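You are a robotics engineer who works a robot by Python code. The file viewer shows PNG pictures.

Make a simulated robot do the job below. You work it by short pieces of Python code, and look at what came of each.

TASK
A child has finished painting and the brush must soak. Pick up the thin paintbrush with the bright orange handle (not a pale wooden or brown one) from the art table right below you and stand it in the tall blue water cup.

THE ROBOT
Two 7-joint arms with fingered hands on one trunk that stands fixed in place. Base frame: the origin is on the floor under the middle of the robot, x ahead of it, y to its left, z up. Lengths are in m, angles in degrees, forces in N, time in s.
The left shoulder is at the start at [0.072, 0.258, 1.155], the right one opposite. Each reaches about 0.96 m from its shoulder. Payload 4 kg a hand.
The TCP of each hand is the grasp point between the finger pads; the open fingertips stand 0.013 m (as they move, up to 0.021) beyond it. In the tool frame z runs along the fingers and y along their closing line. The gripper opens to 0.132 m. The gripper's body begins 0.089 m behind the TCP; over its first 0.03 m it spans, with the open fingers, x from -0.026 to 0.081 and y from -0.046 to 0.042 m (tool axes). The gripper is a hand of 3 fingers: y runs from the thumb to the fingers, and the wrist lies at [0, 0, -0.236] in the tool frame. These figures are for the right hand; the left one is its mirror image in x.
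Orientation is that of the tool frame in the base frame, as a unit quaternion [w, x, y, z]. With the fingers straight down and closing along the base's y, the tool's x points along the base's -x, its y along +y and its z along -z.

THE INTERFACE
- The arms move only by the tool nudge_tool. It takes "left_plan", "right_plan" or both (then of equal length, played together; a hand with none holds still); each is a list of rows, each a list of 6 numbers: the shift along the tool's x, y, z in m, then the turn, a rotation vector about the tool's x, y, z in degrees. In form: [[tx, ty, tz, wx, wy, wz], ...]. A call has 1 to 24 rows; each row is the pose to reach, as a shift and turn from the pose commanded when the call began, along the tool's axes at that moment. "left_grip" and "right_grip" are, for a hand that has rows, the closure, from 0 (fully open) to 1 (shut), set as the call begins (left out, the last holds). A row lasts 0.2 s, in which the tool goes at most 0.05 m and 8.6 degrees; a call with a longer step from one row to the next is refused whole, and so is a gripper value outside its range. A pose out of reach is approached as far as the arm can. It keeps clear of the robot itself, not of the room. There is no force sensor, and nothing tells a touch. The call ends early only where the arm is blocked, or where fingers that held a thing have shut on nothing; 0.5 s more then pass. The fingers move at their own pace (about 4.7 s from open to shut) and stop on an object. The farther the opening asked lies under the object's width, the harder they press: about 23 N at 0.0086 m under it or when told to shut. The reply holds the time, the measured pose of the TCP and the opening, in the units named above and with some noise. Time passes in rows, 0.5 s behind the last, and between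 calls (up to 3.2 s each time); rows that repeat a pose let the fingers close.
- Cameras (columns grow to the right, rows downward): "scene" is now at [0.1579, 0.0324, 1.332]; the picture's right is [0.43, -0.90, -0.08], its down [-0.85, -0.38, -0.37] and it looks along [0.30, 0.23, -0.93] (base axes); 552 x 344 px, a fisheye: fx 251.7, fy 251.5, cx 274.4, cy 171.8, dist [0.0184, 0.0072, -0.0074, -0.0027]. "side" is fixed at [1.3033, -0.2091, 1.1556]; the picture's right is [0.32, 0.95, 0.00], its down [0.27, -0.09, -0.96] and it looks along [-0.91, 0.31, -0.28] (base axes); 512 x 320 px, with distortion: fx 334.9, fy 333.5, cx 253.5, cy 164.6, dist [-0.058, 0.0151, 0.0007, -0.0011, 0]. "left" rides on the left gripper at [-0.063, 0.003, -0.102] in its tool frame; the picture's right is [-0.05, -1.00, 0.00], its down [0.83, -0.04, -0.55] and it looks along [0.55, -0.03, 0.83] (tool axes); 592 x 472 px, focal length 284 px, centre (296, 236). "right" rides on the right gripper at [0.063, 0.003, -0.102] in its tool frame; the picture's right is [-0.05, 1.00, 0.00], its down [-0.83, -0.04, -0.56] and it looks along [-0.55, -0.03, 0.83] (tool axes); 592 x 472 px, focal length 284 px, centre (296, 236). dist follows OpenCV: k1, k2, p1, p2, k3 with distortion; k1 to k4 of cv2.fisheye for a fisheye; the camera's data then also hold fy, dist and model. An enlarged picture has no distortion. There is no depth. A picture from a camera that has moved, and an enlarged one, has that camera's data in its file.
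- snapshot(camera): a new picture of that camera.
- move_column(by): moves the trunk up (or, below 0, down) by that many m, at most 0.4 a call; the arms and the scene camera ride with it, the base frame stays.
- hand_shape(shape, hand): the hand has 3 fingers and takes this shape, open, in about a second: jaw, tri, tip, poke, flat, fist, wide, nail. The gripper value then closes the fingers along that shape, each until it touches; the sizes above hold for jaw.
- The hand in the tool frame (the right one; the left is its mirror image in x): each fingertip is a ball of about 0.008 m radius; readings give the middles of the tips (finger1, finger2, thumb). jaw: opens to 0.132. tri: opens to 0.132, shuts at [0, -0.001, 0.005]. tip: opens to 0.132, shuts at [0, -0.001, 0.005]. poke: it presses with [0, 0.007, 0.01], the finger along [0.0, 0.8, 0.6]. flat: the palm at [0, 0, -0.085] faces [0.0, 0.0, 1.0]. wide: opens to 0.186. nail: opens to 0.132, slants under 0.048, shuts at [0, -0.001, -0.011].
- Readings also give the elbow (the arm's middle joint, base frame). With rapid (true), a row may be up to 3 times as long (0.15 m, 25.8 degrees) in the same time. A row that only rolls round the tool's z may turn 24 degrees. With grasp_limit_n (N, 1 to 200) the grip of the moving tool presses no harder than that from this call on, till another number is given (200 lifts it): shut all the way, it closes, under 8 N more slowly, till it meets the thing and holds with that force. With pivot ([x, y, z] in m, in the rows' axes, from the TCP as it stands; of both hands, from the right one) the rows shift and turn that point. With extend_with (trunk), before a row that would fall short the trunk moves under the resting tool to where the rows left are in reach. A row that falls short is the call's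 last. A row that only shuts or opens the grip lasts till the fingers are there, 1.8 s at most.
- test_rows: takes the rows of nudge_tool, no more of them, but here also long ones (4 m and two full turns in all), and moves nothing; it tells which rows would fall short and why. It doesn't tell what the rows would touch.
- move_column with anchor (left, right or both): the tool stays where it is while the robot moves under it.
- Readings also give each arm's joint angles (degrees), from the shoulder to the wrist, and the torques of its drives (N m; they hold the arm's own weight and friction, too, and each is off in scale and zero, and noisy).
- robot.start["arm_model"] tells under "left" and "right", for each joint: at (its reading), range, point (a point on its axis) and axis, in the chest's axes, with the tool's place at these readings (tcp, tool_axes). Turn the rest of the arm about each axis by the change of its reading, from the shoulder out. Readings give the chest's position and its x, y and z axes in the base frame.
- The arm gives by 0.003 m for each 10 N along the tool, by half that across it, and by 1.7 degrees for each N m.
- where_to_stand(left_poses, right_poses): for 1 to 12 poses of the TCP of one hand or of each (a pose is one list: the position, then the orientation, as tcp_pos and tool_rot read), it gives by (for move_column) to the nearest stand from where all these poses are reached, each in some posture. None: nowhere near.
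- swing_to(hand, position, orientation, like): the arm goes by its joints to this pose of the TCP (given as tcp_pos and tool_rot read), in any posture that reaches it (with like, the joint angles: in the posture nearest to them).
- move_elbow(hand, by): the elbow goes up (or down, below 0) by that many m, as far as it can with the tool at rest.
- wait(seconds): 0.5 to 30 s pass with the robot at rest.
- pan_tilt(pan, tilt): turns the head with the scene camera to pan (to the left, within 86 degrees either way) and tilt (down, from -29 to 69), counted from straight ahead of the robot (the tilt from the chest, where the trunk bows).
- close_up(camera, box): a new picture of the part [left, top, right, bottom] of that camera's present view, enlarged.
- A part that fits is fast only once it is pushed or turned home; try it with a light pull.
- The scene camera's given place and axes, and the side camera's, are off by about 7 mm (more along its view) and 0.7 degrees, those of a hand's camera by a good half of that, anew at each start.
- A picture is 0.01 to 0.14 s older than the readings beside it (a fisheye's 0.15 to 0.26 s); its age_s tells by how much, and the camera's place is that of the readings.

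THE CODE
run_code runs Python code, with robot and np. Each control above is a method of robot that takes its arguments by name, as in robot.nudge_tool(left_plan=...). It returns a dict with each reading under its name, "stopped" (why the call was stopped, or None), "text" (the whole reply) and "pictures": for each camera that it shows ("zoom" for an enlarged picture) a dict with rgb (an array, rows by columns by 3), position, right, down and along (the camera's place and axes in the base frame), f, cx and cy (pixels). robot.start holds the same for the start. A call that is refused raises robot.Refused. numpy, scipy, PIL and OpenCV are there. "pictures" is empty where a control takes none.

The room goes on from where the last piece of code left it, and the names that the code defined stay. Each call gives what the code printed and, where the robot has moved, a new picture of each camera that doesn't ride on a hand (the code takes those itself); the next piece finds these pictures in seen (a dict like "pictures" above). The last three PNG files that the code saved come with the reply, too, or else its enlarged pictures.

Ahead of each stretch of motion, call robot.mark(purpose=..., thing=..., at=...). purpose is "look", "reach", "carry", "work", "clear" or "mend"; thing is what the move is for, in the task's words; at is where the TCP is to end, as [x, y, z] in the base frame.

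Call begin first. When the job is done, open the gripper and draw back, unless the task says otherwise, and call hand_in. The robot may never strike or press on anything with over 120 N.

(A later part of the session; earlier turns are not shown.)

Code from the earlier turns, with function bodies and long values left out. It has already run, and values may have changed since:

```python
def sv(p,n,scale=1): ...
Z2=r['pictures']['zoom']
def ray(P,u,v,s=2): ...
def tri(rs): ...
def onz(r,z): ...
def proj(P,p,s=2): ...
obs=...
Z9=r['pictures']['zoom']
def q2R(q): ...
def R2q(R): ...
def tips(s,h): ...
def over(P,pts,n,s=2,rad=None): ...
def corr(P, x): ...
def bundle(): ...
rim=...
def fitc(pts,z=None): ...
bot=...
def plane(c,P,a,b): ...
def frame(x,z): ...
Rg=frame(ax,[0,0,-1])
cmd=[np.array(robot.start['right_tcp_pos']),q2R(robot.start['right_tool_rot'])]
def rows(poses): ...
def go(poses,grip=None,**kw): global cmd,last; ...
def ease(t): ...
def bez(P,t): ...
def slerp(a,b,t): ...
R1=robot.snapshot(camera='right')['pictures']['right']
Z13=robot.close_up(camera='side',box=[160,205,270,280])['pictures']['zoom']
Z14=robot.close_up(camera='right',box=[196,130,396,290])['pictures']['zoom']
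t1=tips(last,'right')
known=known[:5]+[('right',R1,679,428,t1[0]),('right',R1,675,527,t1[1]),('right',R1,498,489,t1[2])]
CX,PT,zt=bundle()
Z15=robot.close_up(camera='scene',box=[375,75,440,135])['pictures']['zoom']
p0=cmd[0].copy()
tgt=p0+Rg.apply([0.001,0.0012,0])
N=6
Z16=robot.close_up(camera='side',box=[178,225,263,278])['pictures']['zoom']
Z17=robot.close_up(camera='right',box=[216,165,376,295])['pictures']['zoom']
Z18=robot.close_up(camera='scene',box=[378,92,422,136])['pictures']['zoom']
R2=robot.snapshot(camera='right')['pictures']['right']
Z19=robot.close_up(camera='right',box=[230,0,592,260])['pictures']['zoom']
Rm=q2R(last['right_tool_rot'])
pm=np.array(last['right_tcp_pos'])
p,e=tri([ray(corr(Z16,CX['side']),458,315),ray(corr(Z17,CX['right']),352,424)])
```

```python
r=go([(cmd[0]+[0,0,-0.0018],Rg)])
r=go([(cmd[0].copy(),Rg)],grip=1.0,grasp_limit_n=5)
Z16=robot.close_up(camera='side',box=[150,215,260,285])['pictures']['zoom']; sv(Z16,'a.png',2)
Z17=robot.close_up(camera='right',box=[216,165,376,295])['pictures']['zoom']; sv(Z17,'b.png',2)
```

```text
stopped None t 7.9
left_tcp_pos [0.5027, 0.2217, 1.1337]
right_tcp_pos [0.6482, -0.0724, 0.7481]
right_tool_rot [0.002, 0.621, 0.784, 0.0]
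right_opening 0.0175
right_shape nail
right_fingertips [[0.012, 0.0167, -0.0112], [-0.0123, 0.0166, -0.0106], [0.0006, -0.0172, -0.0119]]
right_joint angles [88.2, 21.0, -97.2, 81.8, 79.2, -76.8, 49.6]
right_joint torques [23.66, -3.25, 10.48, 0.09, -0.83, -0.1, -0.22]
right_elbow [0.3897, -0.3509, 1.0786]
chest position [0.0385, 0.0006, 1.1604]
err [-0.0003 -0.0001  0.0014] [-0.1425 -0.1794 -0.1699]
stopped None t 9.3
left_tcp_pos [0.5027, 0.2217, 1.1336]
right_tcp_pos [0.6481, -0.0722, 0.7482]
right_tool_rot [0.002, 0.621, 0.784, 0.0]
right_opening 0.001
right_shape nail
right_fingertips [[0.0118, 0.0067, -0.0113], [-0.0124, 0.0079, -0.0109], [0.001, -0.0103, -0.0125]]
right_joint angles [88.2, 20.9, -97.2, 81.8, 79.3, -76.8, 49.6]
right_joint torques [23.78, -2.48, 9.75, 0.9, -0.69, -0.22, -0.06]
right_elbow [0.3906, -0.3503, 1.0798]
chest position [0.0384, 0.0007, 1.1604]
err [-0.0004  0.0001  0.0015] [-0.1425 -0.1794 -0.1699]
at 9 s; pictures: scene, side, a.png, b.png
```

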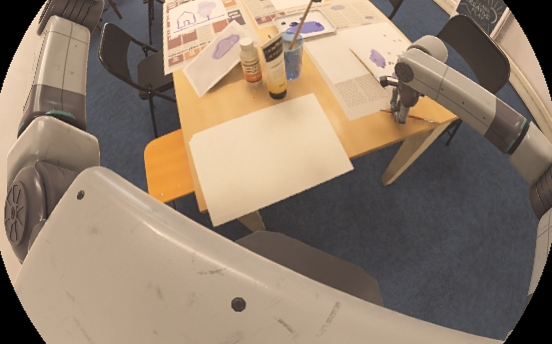

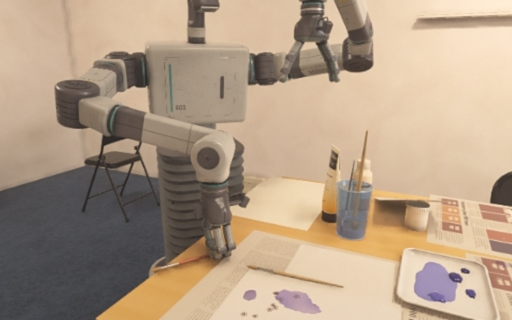

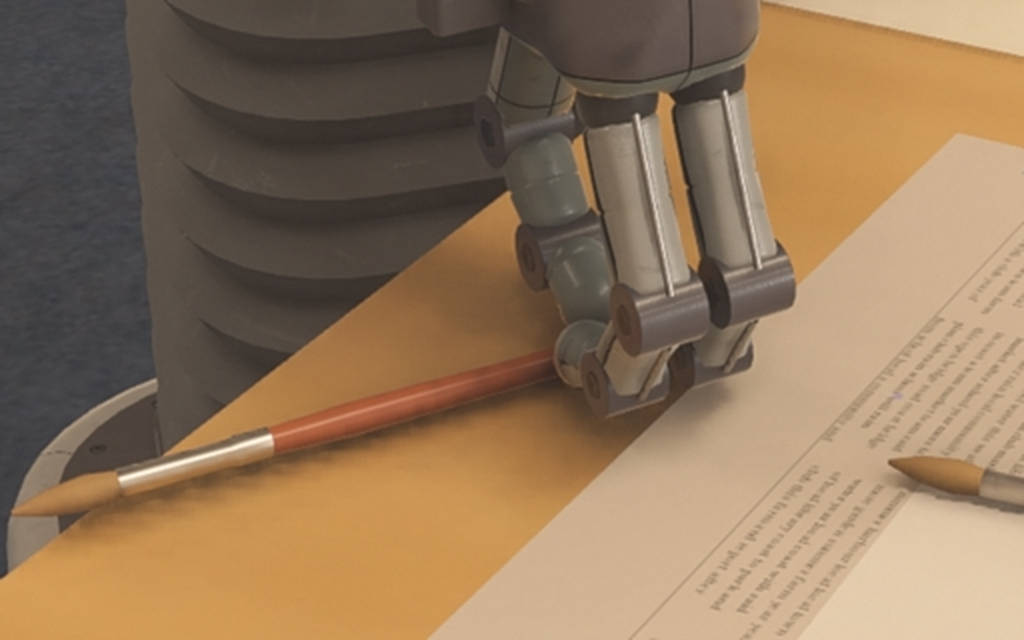

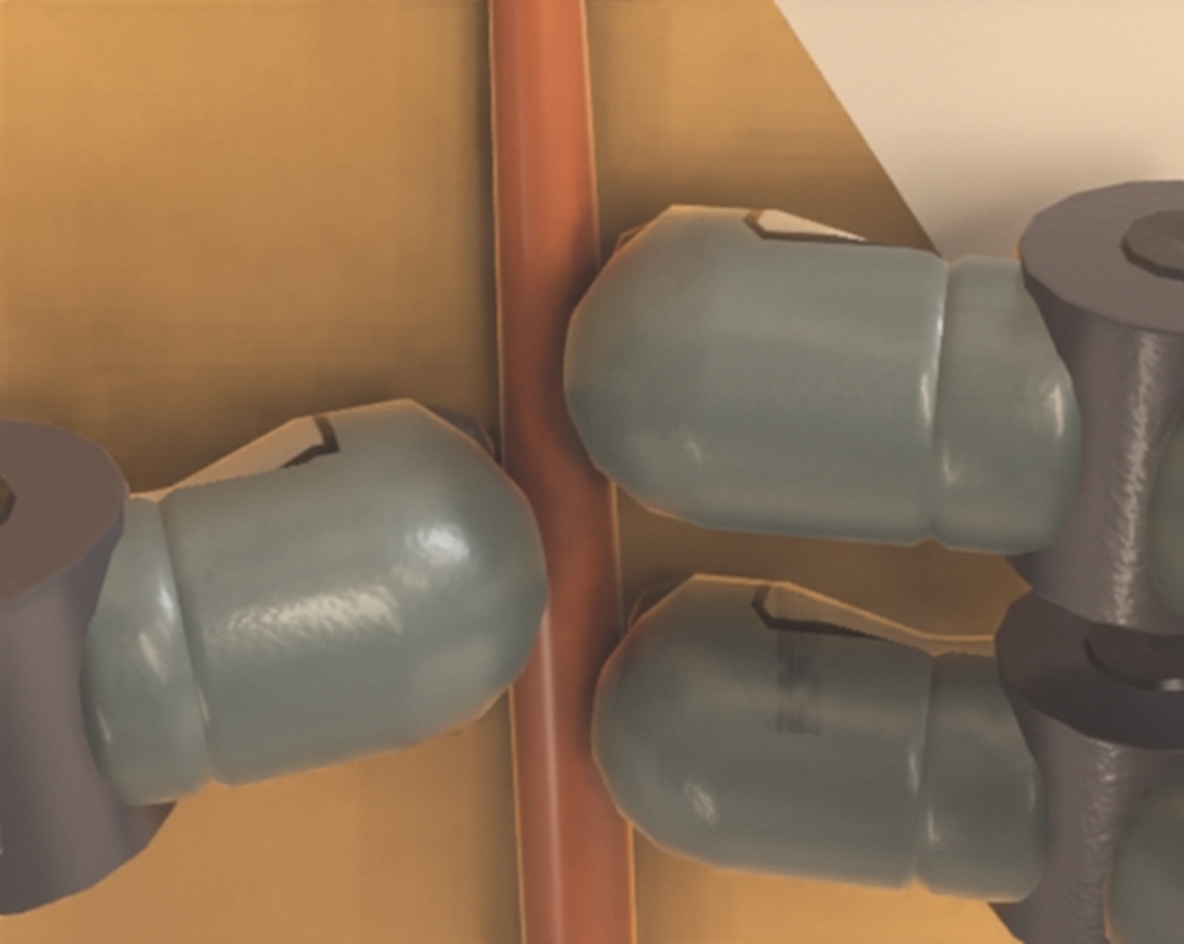

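```python
robot.mark(purpose='carry',thing='thin paintbrush with the bright orange handle',at=[0.666,0.27,0.912])
p0=cmd[0].copy()
r=go([(p0+[0,0,h],Rg) for h in (0.004,0.011,0.019,0.027)])
Z16=robot.close_up(camera='side',box=[135,200,265,285])['pictures']['zoom']; sv(Z16,'a.png',2)
Z17=robot.close_up(camera='right',box=[216,165,376,295])['pictures']['zoom']; sv(Z17,'b.png',2)
R3=robot.snapshot(camera='right')['pictures']['right']; sv(R3,'r.png',2)
```

```text
stopped None t 10.6
left_tcp_pos [0.5026, 0.2216, 1.1337]
right_tcp_pos [0.6483, -0.0729, 0.7759]
right_tool_rot [0.002, 0.621, 0.784, 0.0]
right_opening 0.0
right_shape nail
right_fingertips [[0.0119, 0.0065, -0.0103], [-0.0119, 0.0076, -0.0097], [-0.0002, -0.0111, -0.0111]]
right_joint angles [89.8, 22.0, -95.6, 84.1, 80.3, -79.3, 50.2]
right_joint torques [23.48, -3.24, 10.15, -0.06, -0.77, -0.17, -0.1]
right_elbow [0.391, -0.3587, 1.0871]
chest position [0.0384, 0.0006, 1.1604]
err [-0.0002 -0.0006  0.0022] [-0.1425 -0.1794 -0.1699]
at 11 s; pictures: scene, side, a.png, b.png, r.png
```

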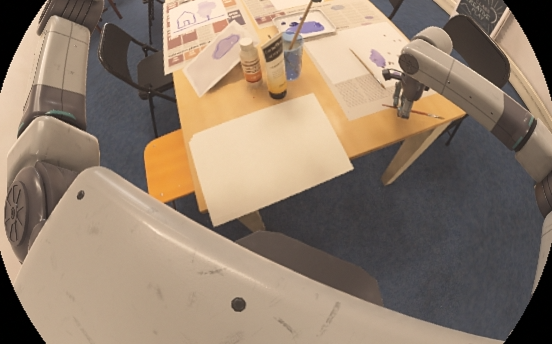

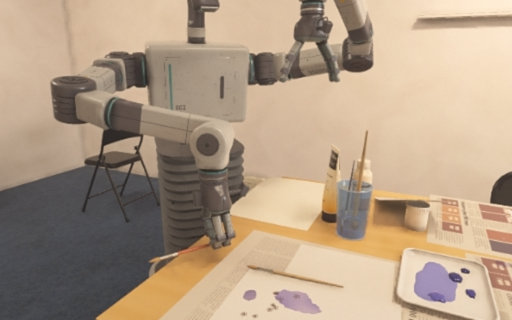

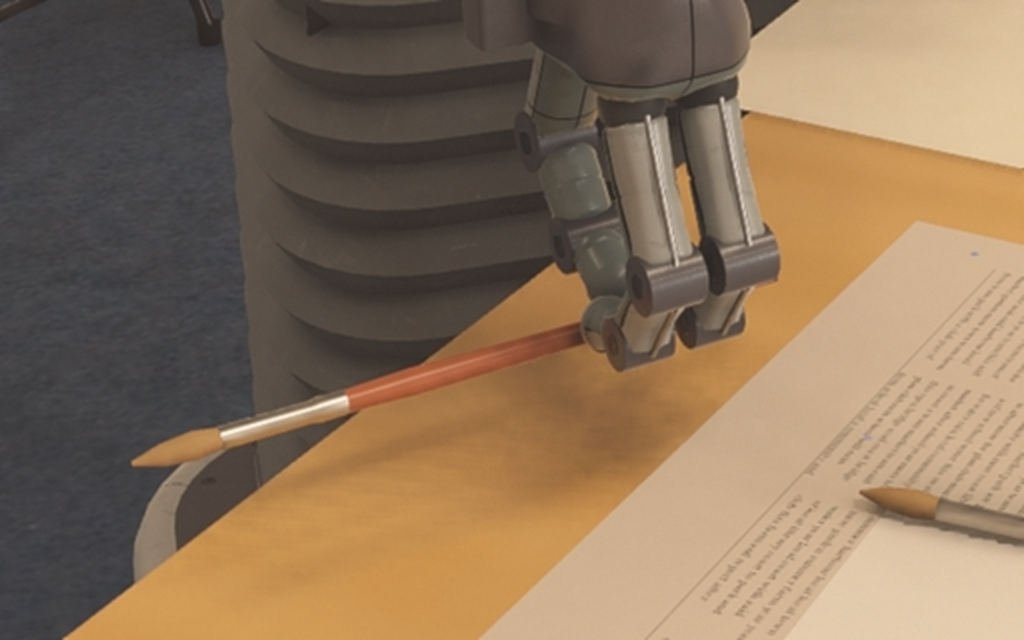

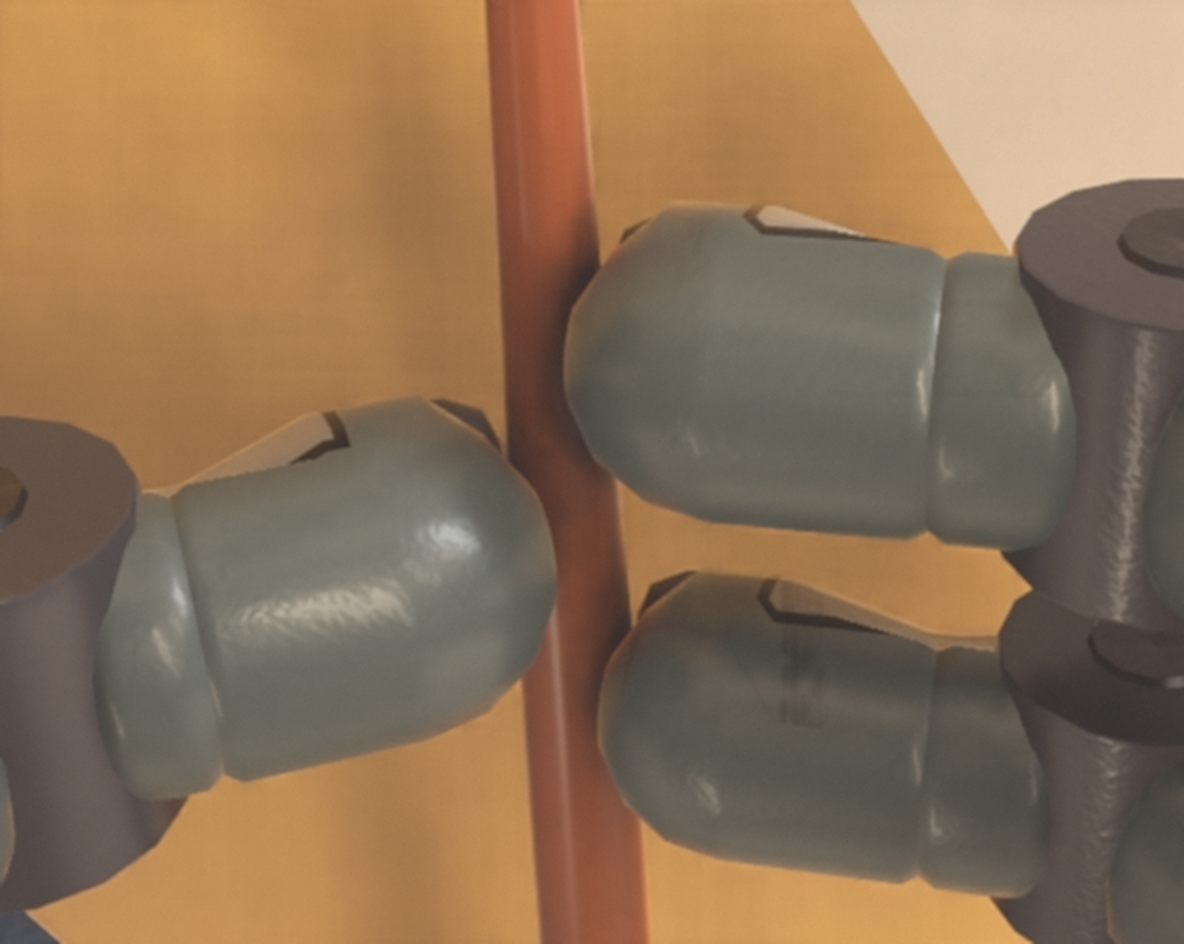

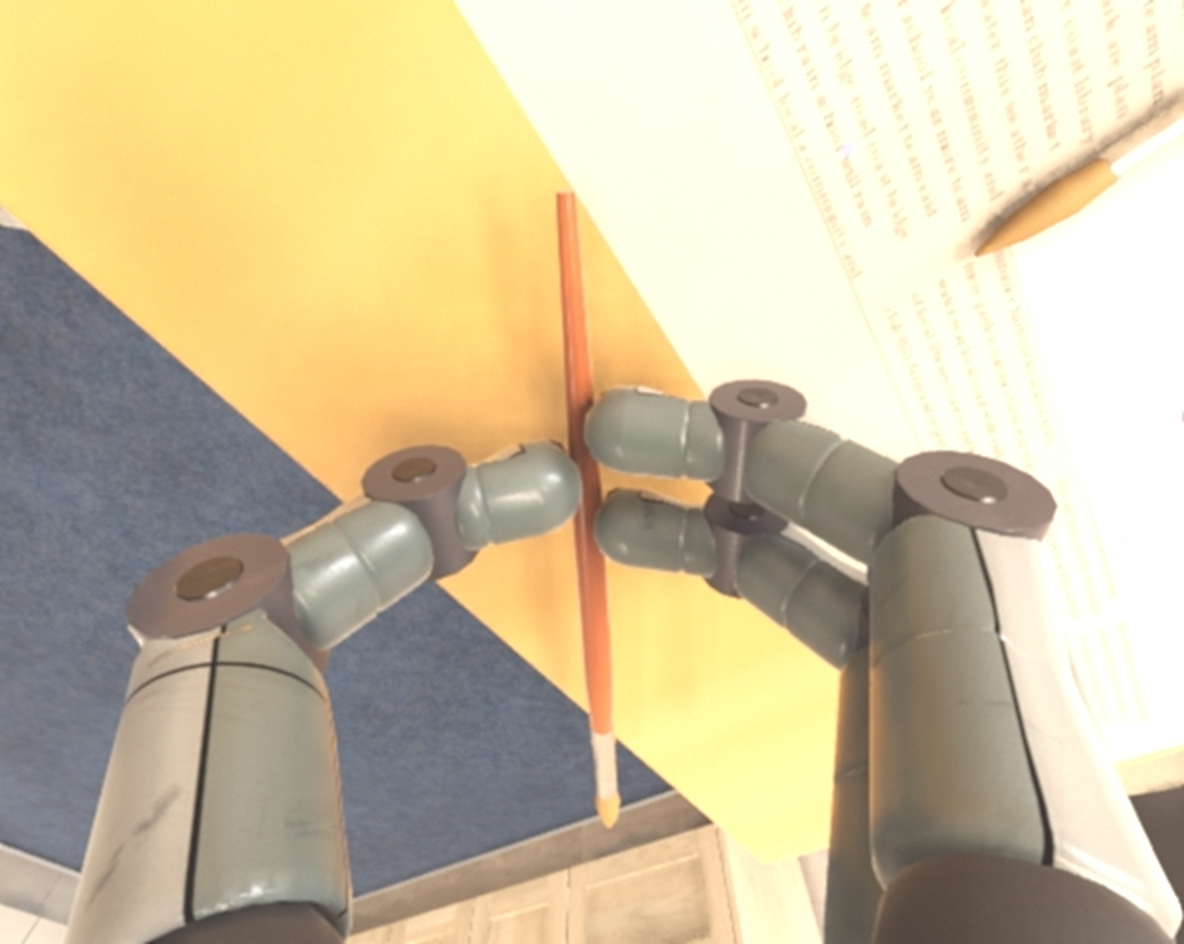

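```python
Rm=q2R(last['right_tool_rot']); pm=np.array(last['right_tcp_pos'])
for k,a,b in [('tip',(131,464),(610,829)),('fer',(348,402),(603,734))]:
    p,e=tri([ray(corr(Z16,CX['side']),*a),ray(corr(R3,CX['right']),*b)]); print(k,p,e,Rm.inv().apply(p-pm))
cup,e=fitc(rim); print(cup,e,fitc(bot,zt))
o,n=plane('scene',Z9,(728,0),(503,580)); LB=[]
for uv in [(513,56),(468,362),(447,556)]:
    o2,d=ray(corr(Z2,CX['side']),*uv); LB.append(o2+d*((o-o2)@n)/(d@n)); print('long',LB[-1],d@n)
import matplotlib; matplotlib.use('Agg'); import matplotlib.pyplot as plt
fig,a=plt.subplots(figsize=(8,8))
for rr in (0.044,0.035): a.add_patch(plt.Circle(cup[:2],rr,fill=False))
def seg(A,B,c):
    a.plot([A[0],B[0]],[A[1],B[1]],c,lw=4)
    for z in (0.76,0.8,0.84,0.88,0.92,0.96,1.0):
        t=(z-A[2])/(B[2]-A[2]+1e-9)
        if 0<=t<=1: p=A+(B-A)*t; a.text(p[0],p[1],str(z))
seg(LB[2],LB[0],'orange'); seg(PT['dark_tip'],PT['dark_top'],'gray'); seg(PT['tubeA'],PT['tubeB'],'y')
a.set_xlim(.52,.8);a.set_ylim(.12,.4);a.set_aspect('equal');a.grid();fig.savefig('m.png')
```

```text
tip [ 0.6809 -0.2175  0.783 ] [0.0008, 0.0008] [-0.1482 -0.0014 -0.0066]
fer [ 0.668  -0.1592  0.7839] [0.0005, 0.0005] [-0.0886 -0.0006 -0.0078]
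[0.6616 0.2714 0.881  0.0438] 0.0013176487516799798 (array([0.6619, 0.2714, 2.015 , 0.0366]), np.float64(0.0006465730215293869))
long [0.7615 0.2141 1.0379] 0.6153747047183247
long [0.6919 0.2593 0.8793] 0.5244699905930199
long [0.6392 0.2975 0.7475] 0.46151215767374204
Traceback (most recent call last):
  File "code15", line 9, in <module>
    import matplotlib; matplotlib.use('Agg'); import matplotlib.pyplot as plt
    ^^^^^^^^^^^^^^^^^
ModuleNotFoundError: No module named 'matplotlib'
at 11 s; pictures: none, as the robot has not moved
```

```python
p2=np.array([0.6477,-0.0721,0.7497]); J={}
for k,a,b in [('fd',(357,297),(816,399)),('fm',(428,80),(1043,497)),('td',(408,700),(372,472)),('tm',(480,690),(168,592))]:
    p,e=tri([ray(corr(Z18,CX['scene']),*a),ray(corr(R2,CX['right']),*b)]); J[k]=Rm.inv().apply(p-p2); print(k,e,J[k])
def line(A,B,r0,r1=None,n=12):
    r1=r0 if r1 is None else r1
    return [np.r_[np.array(A)*(1-t)+np.array(B)*t,r0*(1-t)+r1*t] for t in np.linspace(0,1,n)]
def handsph(op=0.0175):
    e=(op-0.0175)/2; S=[]
    for x in(-0.015,0,0.015):
        a=[x*.8,0.0167+e,-0.011];b=[x,J['fd'][1]+e,J['fd'][2]];c=[x,J['fm'][1]+e*.8,J['fm'][2]];d=[x,0.03,-0.09]
        S+=line(a,b,0.009,0.009,4)+line(b,c,0.009,0.011,5)+line(c,d,0.011,0.011,5)
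    for x in(-0.004,0.004):
        a=[0,-0.0172-e,-0.012];b=[x,J['td'][1]-e,J['td'][2]];c=[x,J['tm'][1]-e*.8,J['tm'][2]];d=[x,-0.03,-0.09]
        S+=line(a,b,0.0095,0.011,4)+line(b,c,0.011,0.013,5)+line(c,d,0.013,0.013,5)
    S+=line([0,0,-0.125],[0,0,-0.236],0.048,0.055,5)+[np.array([0.065,0,-0.11,0.025])]
    return np.array(S)
HS=handsph()
tc=(PT['tubeA']+PT['tubeB'])/2; td=PT['tubeB']-PT['tubeA']; td[2]=0; hw=np.linalg.norm(td)/2; td/=2*hw
T=[]
for z in np.linspace(0.78,0.957,25):
    t=(z-0.78)/0.177; th=0.026*(1-t**1.8)+0.002; w=0.027+(hw-0.027)*t
    T+=line(np.r_[tc[:2],z]-td*max(0,w-th),np.r_[tc[:2],z]+td*max(0,w-th),th,th,9)
OB={'tube':np.array(T),'long':np.array(line(LB[2],LB[1],0.0065,0.0055,30)+line(LB[1],LB[0],0.0055,0.003,30)),'dark':np.array(line(PT['dark_tip'],PT['dark_top'],0.0035,0.003,40)),
 'cup':np.array([[cup[0]+rr*np.cos(a),cup[1]+rr*np.sin(a),z,0.002] for z,rr in zip(np.linspace(0.755,0.881,14),np.linspace(0.035,0.0435,14)) for a in np.linspace(0,2*np.pi,48,endpoint=False)])}
tipT=np.array([-0.1482,-0.0012,-0.007]); endT=np.array([0.051,-0.001,-0.008])
def brushsph(): 
    d=(endT-tipT); return np.array(line(tipT,tipT+d*.06,0.002,0.004,4)+line(tipT+d*.06,tipT+d*.5,0.004,0.004,22)+line(tipT+d*.5,endT,0.004,0.002,22))
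from scipy.spatial.distance import cdist
def clr(S,p,R):
    W=R.apply(S[:,:3])+p
    return {k:float((cdist(W,O[:,:3])-S[:,3:4]-O[:,3]).min()) for k,O in OB.items()}
def pose(x):
    up=np.array([x[2],x[3],1.]);up/=np.linalg.norm(up)
    z=np.array([np.sin(x[4]),np.cos(x[4]),0]); z-=up*(z@up)
    R=frame(up,z); return np.array([x[0],x[1],ztip])-R.apply(tipT),R
from scipy.optimize import minimize
BS=brushsph(); ztip=0.766
for wmin in (0.90,0.88,0.86):
  def cost(x):
    p,R=pose(x); h=clr(HS,p,R); b=clr(BS,p,R)
    v=np.array([h['tube']*.6,h['long']*.7,h['dark']*.7,h['cup']+0.008,b['long'],b['dark'],b['cup']+0.002])
    return np.log(np.exp(-v*800).sum())/800+max(0,wmin-(p+R.apply([0,0,-0.236]))[2])+max(0,-x[4])*.05
  s=min([minimize(cost,x0,method='Nelder-Mead',options=dict(maxfev=500,initial_simplex=np.array([x0]+[np.array(x0)+np.eye(5)[i]*[.005,.005,.05,.05,.1][i] for i in range(5)]))) for x0 in ([0.678,0.26,-0.17,-0.15,0.15],[0.638,0.255,0.1,-0.12,0.1])],key=lambda s:s.fun)
  p,R=pose(s.x); print(wmin,s.x,np.degrees(s.x[4]),p,p+R.apply([0,0,-0.236]))
  print('  hand',{k:round(v,4) for k,v in clr(HS,p,R).items()},'brush',{k:round(v,4) for k,v in clr(BS,p,R).items()})
```

```text
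fd [0.0005, 0.0005] [ 0.0194  0.0385 -0.0207]
fm [0.0008, 0.0008] [ 0.0196  0.0566 -0.0484]
td [0.0002, 0.0002] [ 0.0088 -0.036  -0.0204]
tm [0.0002, 0.0002] [ 0.0092 -0.0538 -0.0488]
0.9 [ 0.675   0.2509 -0.1066 -0.041   0.1756] 10.058773808456694 [0.6617 0.2515 0.9138] [0.6219 0.0193 0.9   ]
  hand {'tube': 0.0153, 'long': 0.0117, 'dark': 0.0364, 'cup': 0.0104} brush {'tube': 0.0488, 'long': 0.015, 'dark': 0.0088, 'cup': 0.0065}
0.88 [ 0.6781  0.2572 -0.1426 -0.1222  0.1511] 8.657907863202174 [0.6594 0.2461 0.9128] [0.6282 0.0144 0.88  ]
  hand {'tube': 0.0188, 'long': 0.0154, 'dark': 0.0408, 'cup': 0.0093} brush {'tube': 0.0491, 'long': 0.0143, 'dark': 0.0128, 'cup': 0.0089}
0.86 [ 0.6783  0.2616 -0.1481 -0.1602  0.1582] 9.064951942095878 [0.6589 0.2451 0.9122] [0.6273 0.0149 0.8706]
  hand {'tube': 0.0191, 'long': 0.0162, 'dark': 0.0409, 'cup': 0.0083} brush {'tube': 0.0497, 'long': 0.0125, 'dark': 0.014, 'cup': 0.009}
at 11 s; pictures: none, as the robot has not moved
```

```python
pF,RF=pose([0.678,0.259,-0.145,-0.135,0.155]); up=RF.apply([1,0,0])
top=pF+up*0.135
p0=cmd[0].copy(); N=21
path=[(bez([p0,p0+[0,0,0.17],[0.635,0.04,1.075],top],ease(i/N)),slerp(Rg,RF,ease(np.clip((i-1)/(N-2),0,1)))) for i in range(1,N+1)]
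H0=handsph(0.001)
for p,R in path[::2]+[(pF+up*h,RF) for h in (0.11,0.08,0.05,0.03,0)]:
    print(p,p+R.apply(tipT),{k:round(v,3) for k,v in clr(H0,p,R).items()},{k:round(v,3) for k,v in clr(BS,p,R).items()})
print(max(np.degrees((a[1].inv()*b[1]).magnitude()) for a,b in zip(path,path[1:])),max(np.linalg.norm(a[0]-b[0]) for a,b in zip(path,path[1:])))
print(robot.test_rows(right_plan=rows(path+[(pF,RF)]))['text'])
```

```text
[ 0.6485 -0.0723  0.7771] [ 0.6808 -0.2169  0.7841] {'tube': 0.233, 'long': 0.24, 'dark': 0.251, 'cup': 0.211} {'tube': 0.268, 'long': 0.293, 'dark': 0.261, 'cup': 0.254}
[ 0.6484 -0.0713  0.8016] [ 0.6799 -0.2162  0.8009] {'tube': 0.24, 'long': 0.241, 'dark': 0.264, 'cup': 0.218} {'tube': 0.267, 'long': 0.287, 'dark': 0.265, 'cup': 0.251}
[ 0.6478 -0.0655  0.8439] [ 0.6772 -0.2093  0.8225] {'tube': 0.256, 'long': 0.247, 'dark': 0.29, 'cup': 0.24} {'tube': 0.265, 'long': 0.275, 'dark': 0.275, 'cup': 0.244}
[ 0.6463 -0.0503  0.896 ] [ 0.6728 -0.1871  0.845 ] {'tube': 0.275, 'long': 0.253, 'dark': 0.306, 'cup': 0.26} {'tube': 0.258, 'long': 0.257, 'dark': 0.284, 'cup': 0.236}
[ 0.6442 -0.0223  0.949 ] [ 0.6675 -0.1427  0.8654] {'tube': 0.269, 'long': 0.244, 'dark': 0.301, 'cup': 0.25} {'tube': 0.245, 'long': 0.234, 'dark': 0.285, 'cup': 0.237}
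[0.6418 0.0188 0.9947] [ 0.6625 -0.0755  0.882 ] {'tube': 0.239, 'long': 0.211, 'dark': 0.283, 'cup': 0.237} {'tube': 0.228, 'long': 0.209, 'dark': 0.275, 'cup': 0.24}
[0.6398 0.0701 1.0274] [0.659  0.0081 0.894 ] {'tube': 0.202, 'long': 0.174, 'dark': 0.249, 'cup': 0.212} {'tube': 0.206, 'long': 0.185, 'dark': 0.252, 'cup': 0.203}
[0.6389 0.1255 1.0448] [0.6574 0.0957 0.9006] {'tube': 0.159, 'long': 0.135, 'dark': 0.206, 'cup': 0.183} {'tube': 0.151, 'long': 0.144, 'dark': 0.179, 'cup': 0.128}
[0.6389 0.1766 1.0493] [0.6576 0.1728 0.9021] {'tube': 0.116, 'long': 0.098, 'dark': 0.164, 'cup': 0.159} {'tube': 0.092, 'long': 0.083, 'dark': 0.109, 'cup': 0.055}
[0.6395 0.2139 1.047 ] [0.6584 0.2249 0.9002] {'tube': 0.087, 'long': 0.076, 'dark': 0.133, 'cup': 0.145} {'tube': 0.055, 'long': 0.043, 'dark': 0.063, 'cup': 0.016}
[0.6398 0.2282 1.045 ] [0.6588 0.2411 0.8984] {'tube': 0.077, 'long': 0.068, 'dark': 0.122, 'cup': 0.141} {'tube': 0.047, 'long': 0.034, 'dark': 0.05, 'cup': 0.018}
[0.6434 0.2315 1.0205] [0.6624 0.2444 0.8739] {'tube': 0.055, 'long': 0.057, 'dark': 0.101, 'cup': 0.116} {'tube': 0.047, 'long': 0.024, 'dark': 0.04, 'cup': 0.01}
[0.6477 0.2355 0.9911] [0.6666 0.2484 0.8445] {'tube': 0.034, 'long': 0.045, 'dark': 0.08, 'cup': 0.086} {'tube': 0.047, 'long': 0.016, 'dark': 0.028, 'cup': 0.009}
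[0.6519 0.2394 0.9616] [0.6709 0.2524 0.815 ] {'tube': 0.025, 'long': 0.032, 'dark': 0.065, 'cup': 0.057} {'tube': 0.048, 'long': 0.013, 'dark': 0.019, 'cup': 0.009}
[0.6548 0.2421 0.942 ] [0.6737 0.255  0.7954] {'tube': 0.025, 'long': 0.025, 'dark': 0.056, 'cup': 0.037} {'tube': 0.048, 'long': 0.013, 'dark': 0.015, 'cup': 0.009}
[0.659  0.246  0.9126] [0.678 0.259 0.766] {'tube': 0.025, 'long': 0.019, 'dark': 0.042, 'cup': 0.008} {'tube': 0.049, 'long': 0.013, 'dark': 0.013, 'cup': 0.009}
7.842857103570757 0.030877500533522003
every row is in reach
right fingertips at the last pose, as now bent (base frame): [[0.662, 0.233, 0.926], [0.667, 0.236, 0.902], [0.646, 0.236, 0.911]]
at 11 s; pictures: scene, side
```

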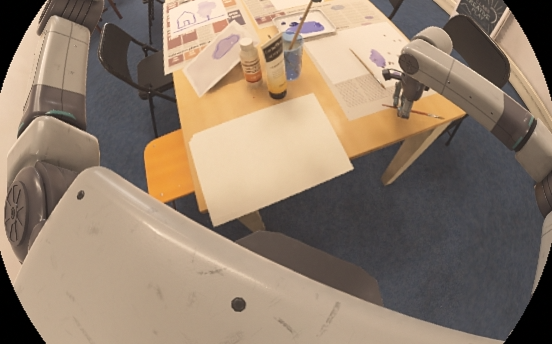

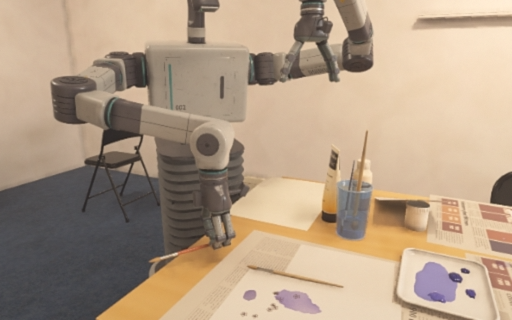

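```python
robot.mark(purpose='carry',thing='thin paintbrush with the bright orange handle',at=[float(a) for a in pF])
r=go(path)
Z20=robot.close_up(camera='side',box=[230,90,450,245])['pictures']['zoom']; sv(Z20,'a.png',2)
Z21=robot.close_up(camera='right',box=[200,300,415,472])['pictures']['zoom']; sv(Z21,'b.png',2)
R4=robot.snapshot(camera='right')['pictures']['right']; sv(R4,'r.png',2)
```

```text
stopped None t 15.3
left_tcp_pos [0.5027, 0.2218, 1.1336]
right_tcp_pos [0.6397, 0.2275, 1.0461]
right_tool_rot [-0.461, 0.464, 0.458, 0.602]
right_opening 0.0
right_shape nail
right_fingertips [[0.0119, 0.0065, -0.0103], [-0.0119, 0.0076, -0.0097], [-0.0002, -0.0111, -0.0111]]
right_joint angles [63.0, 9.9, -53.3, 86.2, 117.1, -27.8, 20.3]
right_joint torques [22.55, -5.79, 7.56, 6.01, 0.0, 0.28, -0.1]
right_elbow [0.3501, -0.2918, 0.9598]
chest position [0.0376, 0.0023, 1.1612]
err [-0.0001 -0.0007  0.0011] [-0.1088 -0.1186 -0.1401]
at 15 s; pictures: scene, side, a.png, b.png, r.png
```

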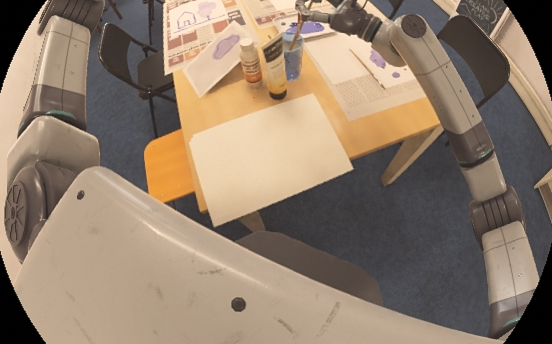

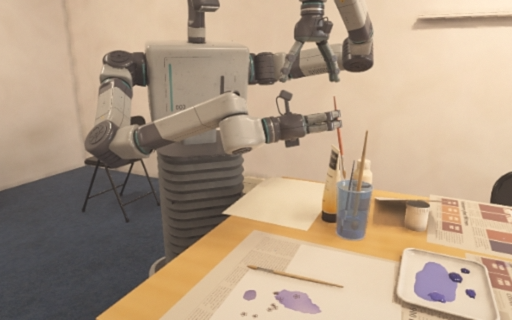

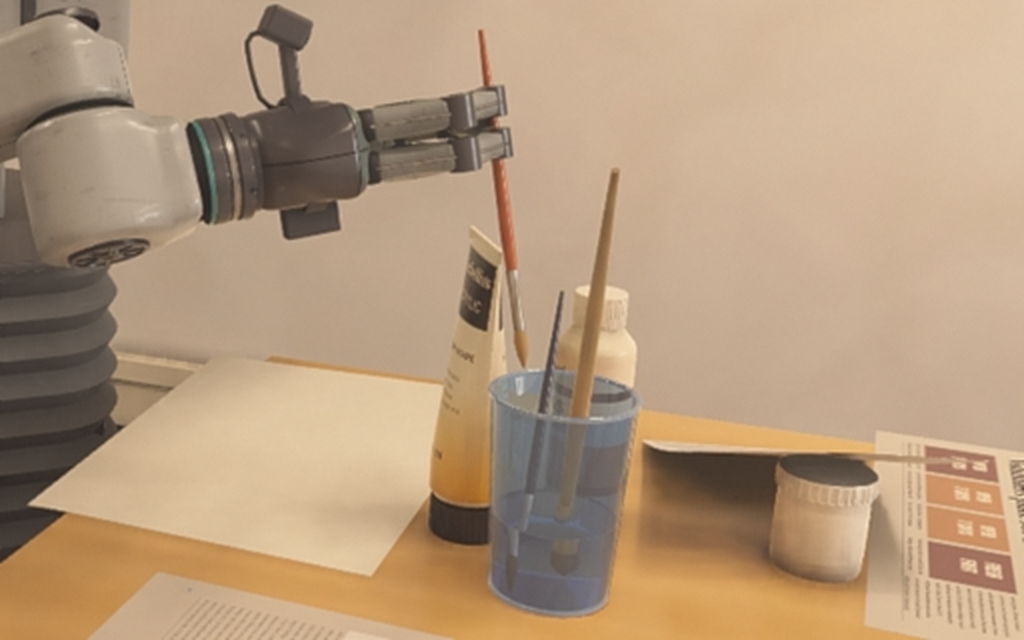

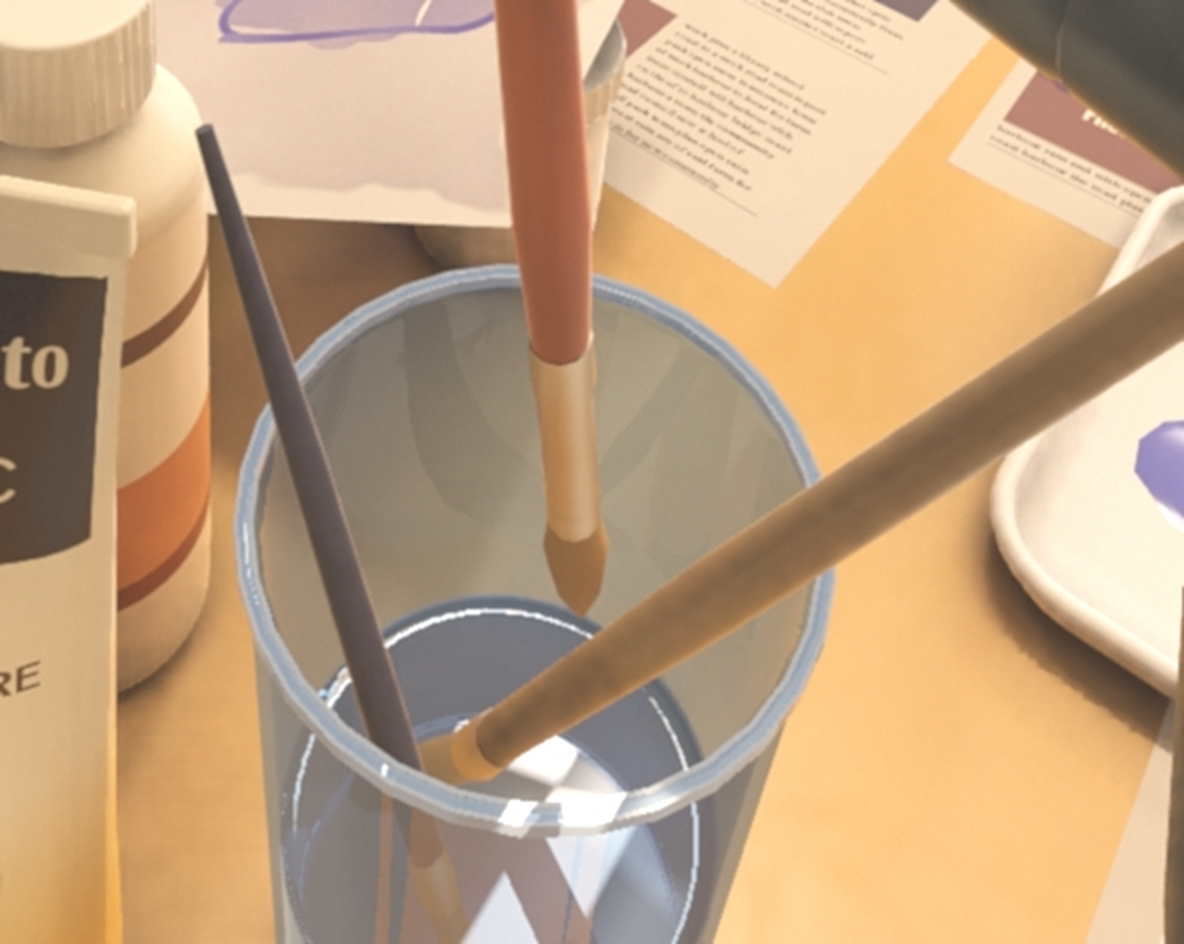

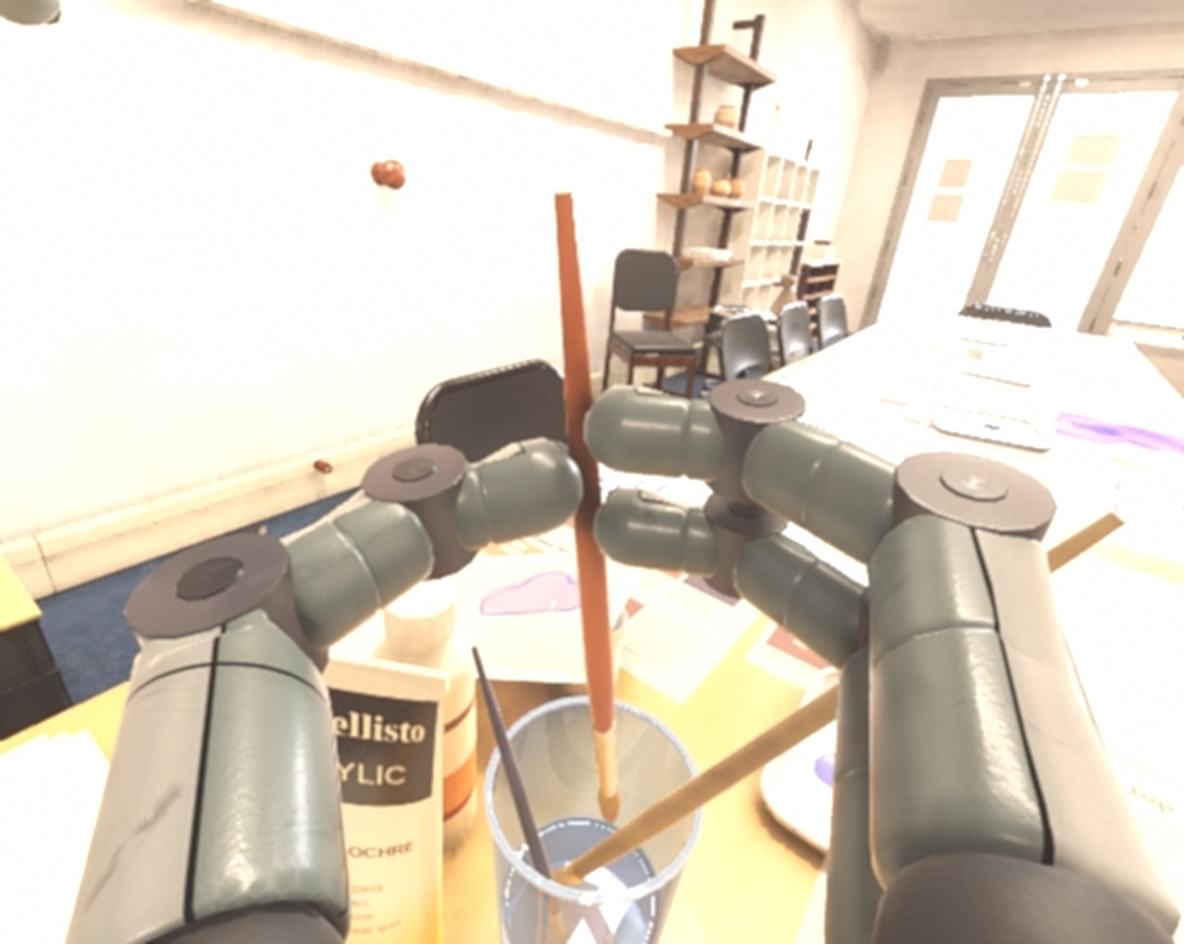

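```python
Rm=q2R(last['right_tool_rot']); pm=np.array(last['right_tcp_pos'])
S=corr(Z20,CX['side']); A=corr(Z21,CX['right']); B=corr(R4,CX['right']); M={}
for k,a,P,b in [('tip',(525,369),A,(583,612)),('fer',(512,269),A,(561,345)),('end',(481,30),B,(563,195)),('longtop',(616,169),B,(1118,517)),('darktop',(562,291),A,(205,129)),('tubeB',(502,252),A,(132,203))]:
    p,e=tri([ray(S,*a),ray(P,*b)]); M[k]=p; print(k,p,e,Rm.inv().apply(p-pm))
o,n=plane('right',Z21,(1184,292),(490,741))
for uv in [(513,56),(468,362),(447,556)]:
    o2,d=ray(corr(Z2,CX['side']),*uv); print('long',o2+d*((o-o2)@n)/(d@n),d@n)
rim2=rim+[('right',Z21,u,v) for u,v in [(245,530),(262,435),(350,325),(500,272),(640,300),(760,385),(823,590),(770,720),(660,800),(560,825),(450,805),(330,730),(265,630)]]
print(fitc(rim2))
over(A,[[cup[0]+0.0438*np.cos(a),cup[1]+0.0438*np.sin(a),0.881] for a in np.linspace(0,6.28,40)]+list(OB['long'][:,:3])+list(OB['dark'][:,:3])+[M['tip']-up*h for h in np.linspace(0,.135,10)],'b.png')
```

```text
tip [0.6597 0.2423 0.8994] [0.0006, 0.0006] [-0.1488 -0.0008 -0.0048]
fer [0.6509 0.2336 0.9583] [0.0015, 0.0015] [-0.0886 -0.0008 -0.0057]
end [0.6304 0.217  1.0931] [0.0017, 0.0017] [ 0.0488 -0.0016 -0.0045]
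longtop [0.7605 0.2146 1.0362] [0.0016, 0.0016] [-0.0254  0.1192  0.0023]
darktop [0.6113 0.2992 0.9291] [0.0008, 0.0008] [-0.1199 -0.0535  0.0488]
tubeB [0.6054 0.2571 0.9566] [0.0007, 0.0007] [-0.0867 -0.0493  0.0109]
long [0.7632 0.2128 1.0383] 0.731595806756374
long [0.6916 0.2595 0.8792] 0.6212901079442775
long [0.6351 0.3006 0.7449] 0.5435634381070451
(array([0.6608, 0.2713, 0.8809, 0.0435]), np.float64(0.0029545379391983442))
at 15 s; pictures: b.png
```

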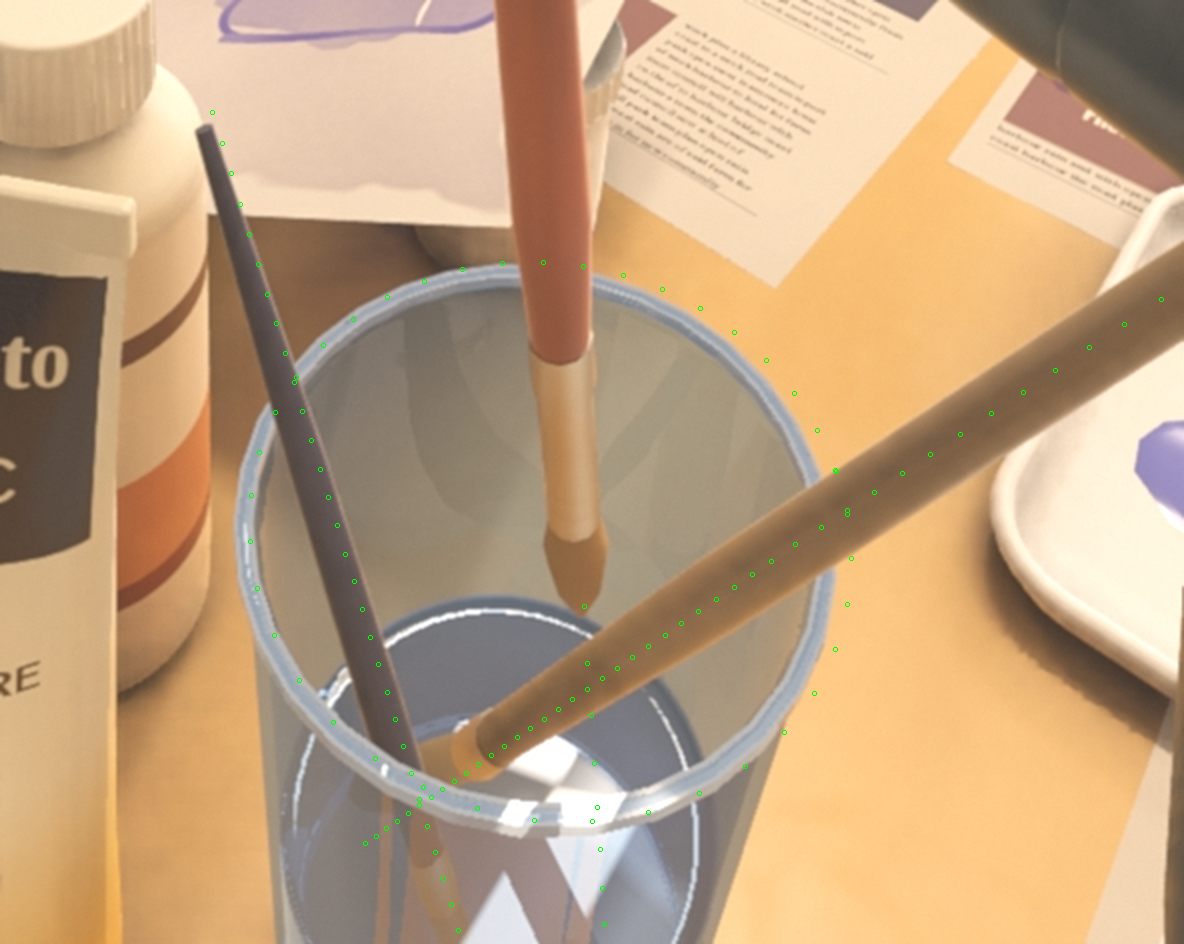

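```python
pE=pF+[-0.0015,-0.002,-0.0035]; p0=cmd[0].copy(); N=12
r=go([(p0+(pE-p0)*ease(i/N),RF) for i in range(1,N+1)])
Z20=robot.close_up(camera='side',box=[260,135,420,245])['pictures']['zoom']; sv(Z20,'a.png',2)
Z22=robot.close_up(camera='scene',box=[255,10,335,90])['pictures']['zoom']; sv(Z22,'b.png',2)
R5=robot.snapshot(camera='right')['pictures']['right']; sv(R5,'r.png',2)
```

```text
stopped None t 18.1
left_tcp_pos [0.5026, 0.2218, 1.1337]
right_tcp_pos [0.6572, 0.2442, 0.9095]
right_tool_rot [-0.461, 0.464, 0.458, 0.602]
right_opening 0.0
right_shape nail
right_fingertips [[0.0119, 0.0065, -0.0103], [-0.0125, 0.0086, -0.0111], [-0.0002, -0.0111, -0.0111]]
right_joint angles [53.7, -2.2, -43.3, 63.0, 121.6, -42.3, -5.9]
right_joint torques [21.48, -8.28, 4.08, 7.3, 0.66, -0.08, -0.02]
right_elbow [0.3197, -0.2214, 0.9246]
chest position [0.0374, 0.0025, 1.1616]
err [-0.0003  0.0002  0.0004] [-0.1088 -0.1186 -0.1401]
at 18 s; pictures: scene, side, a.png, b.png, r.png
```

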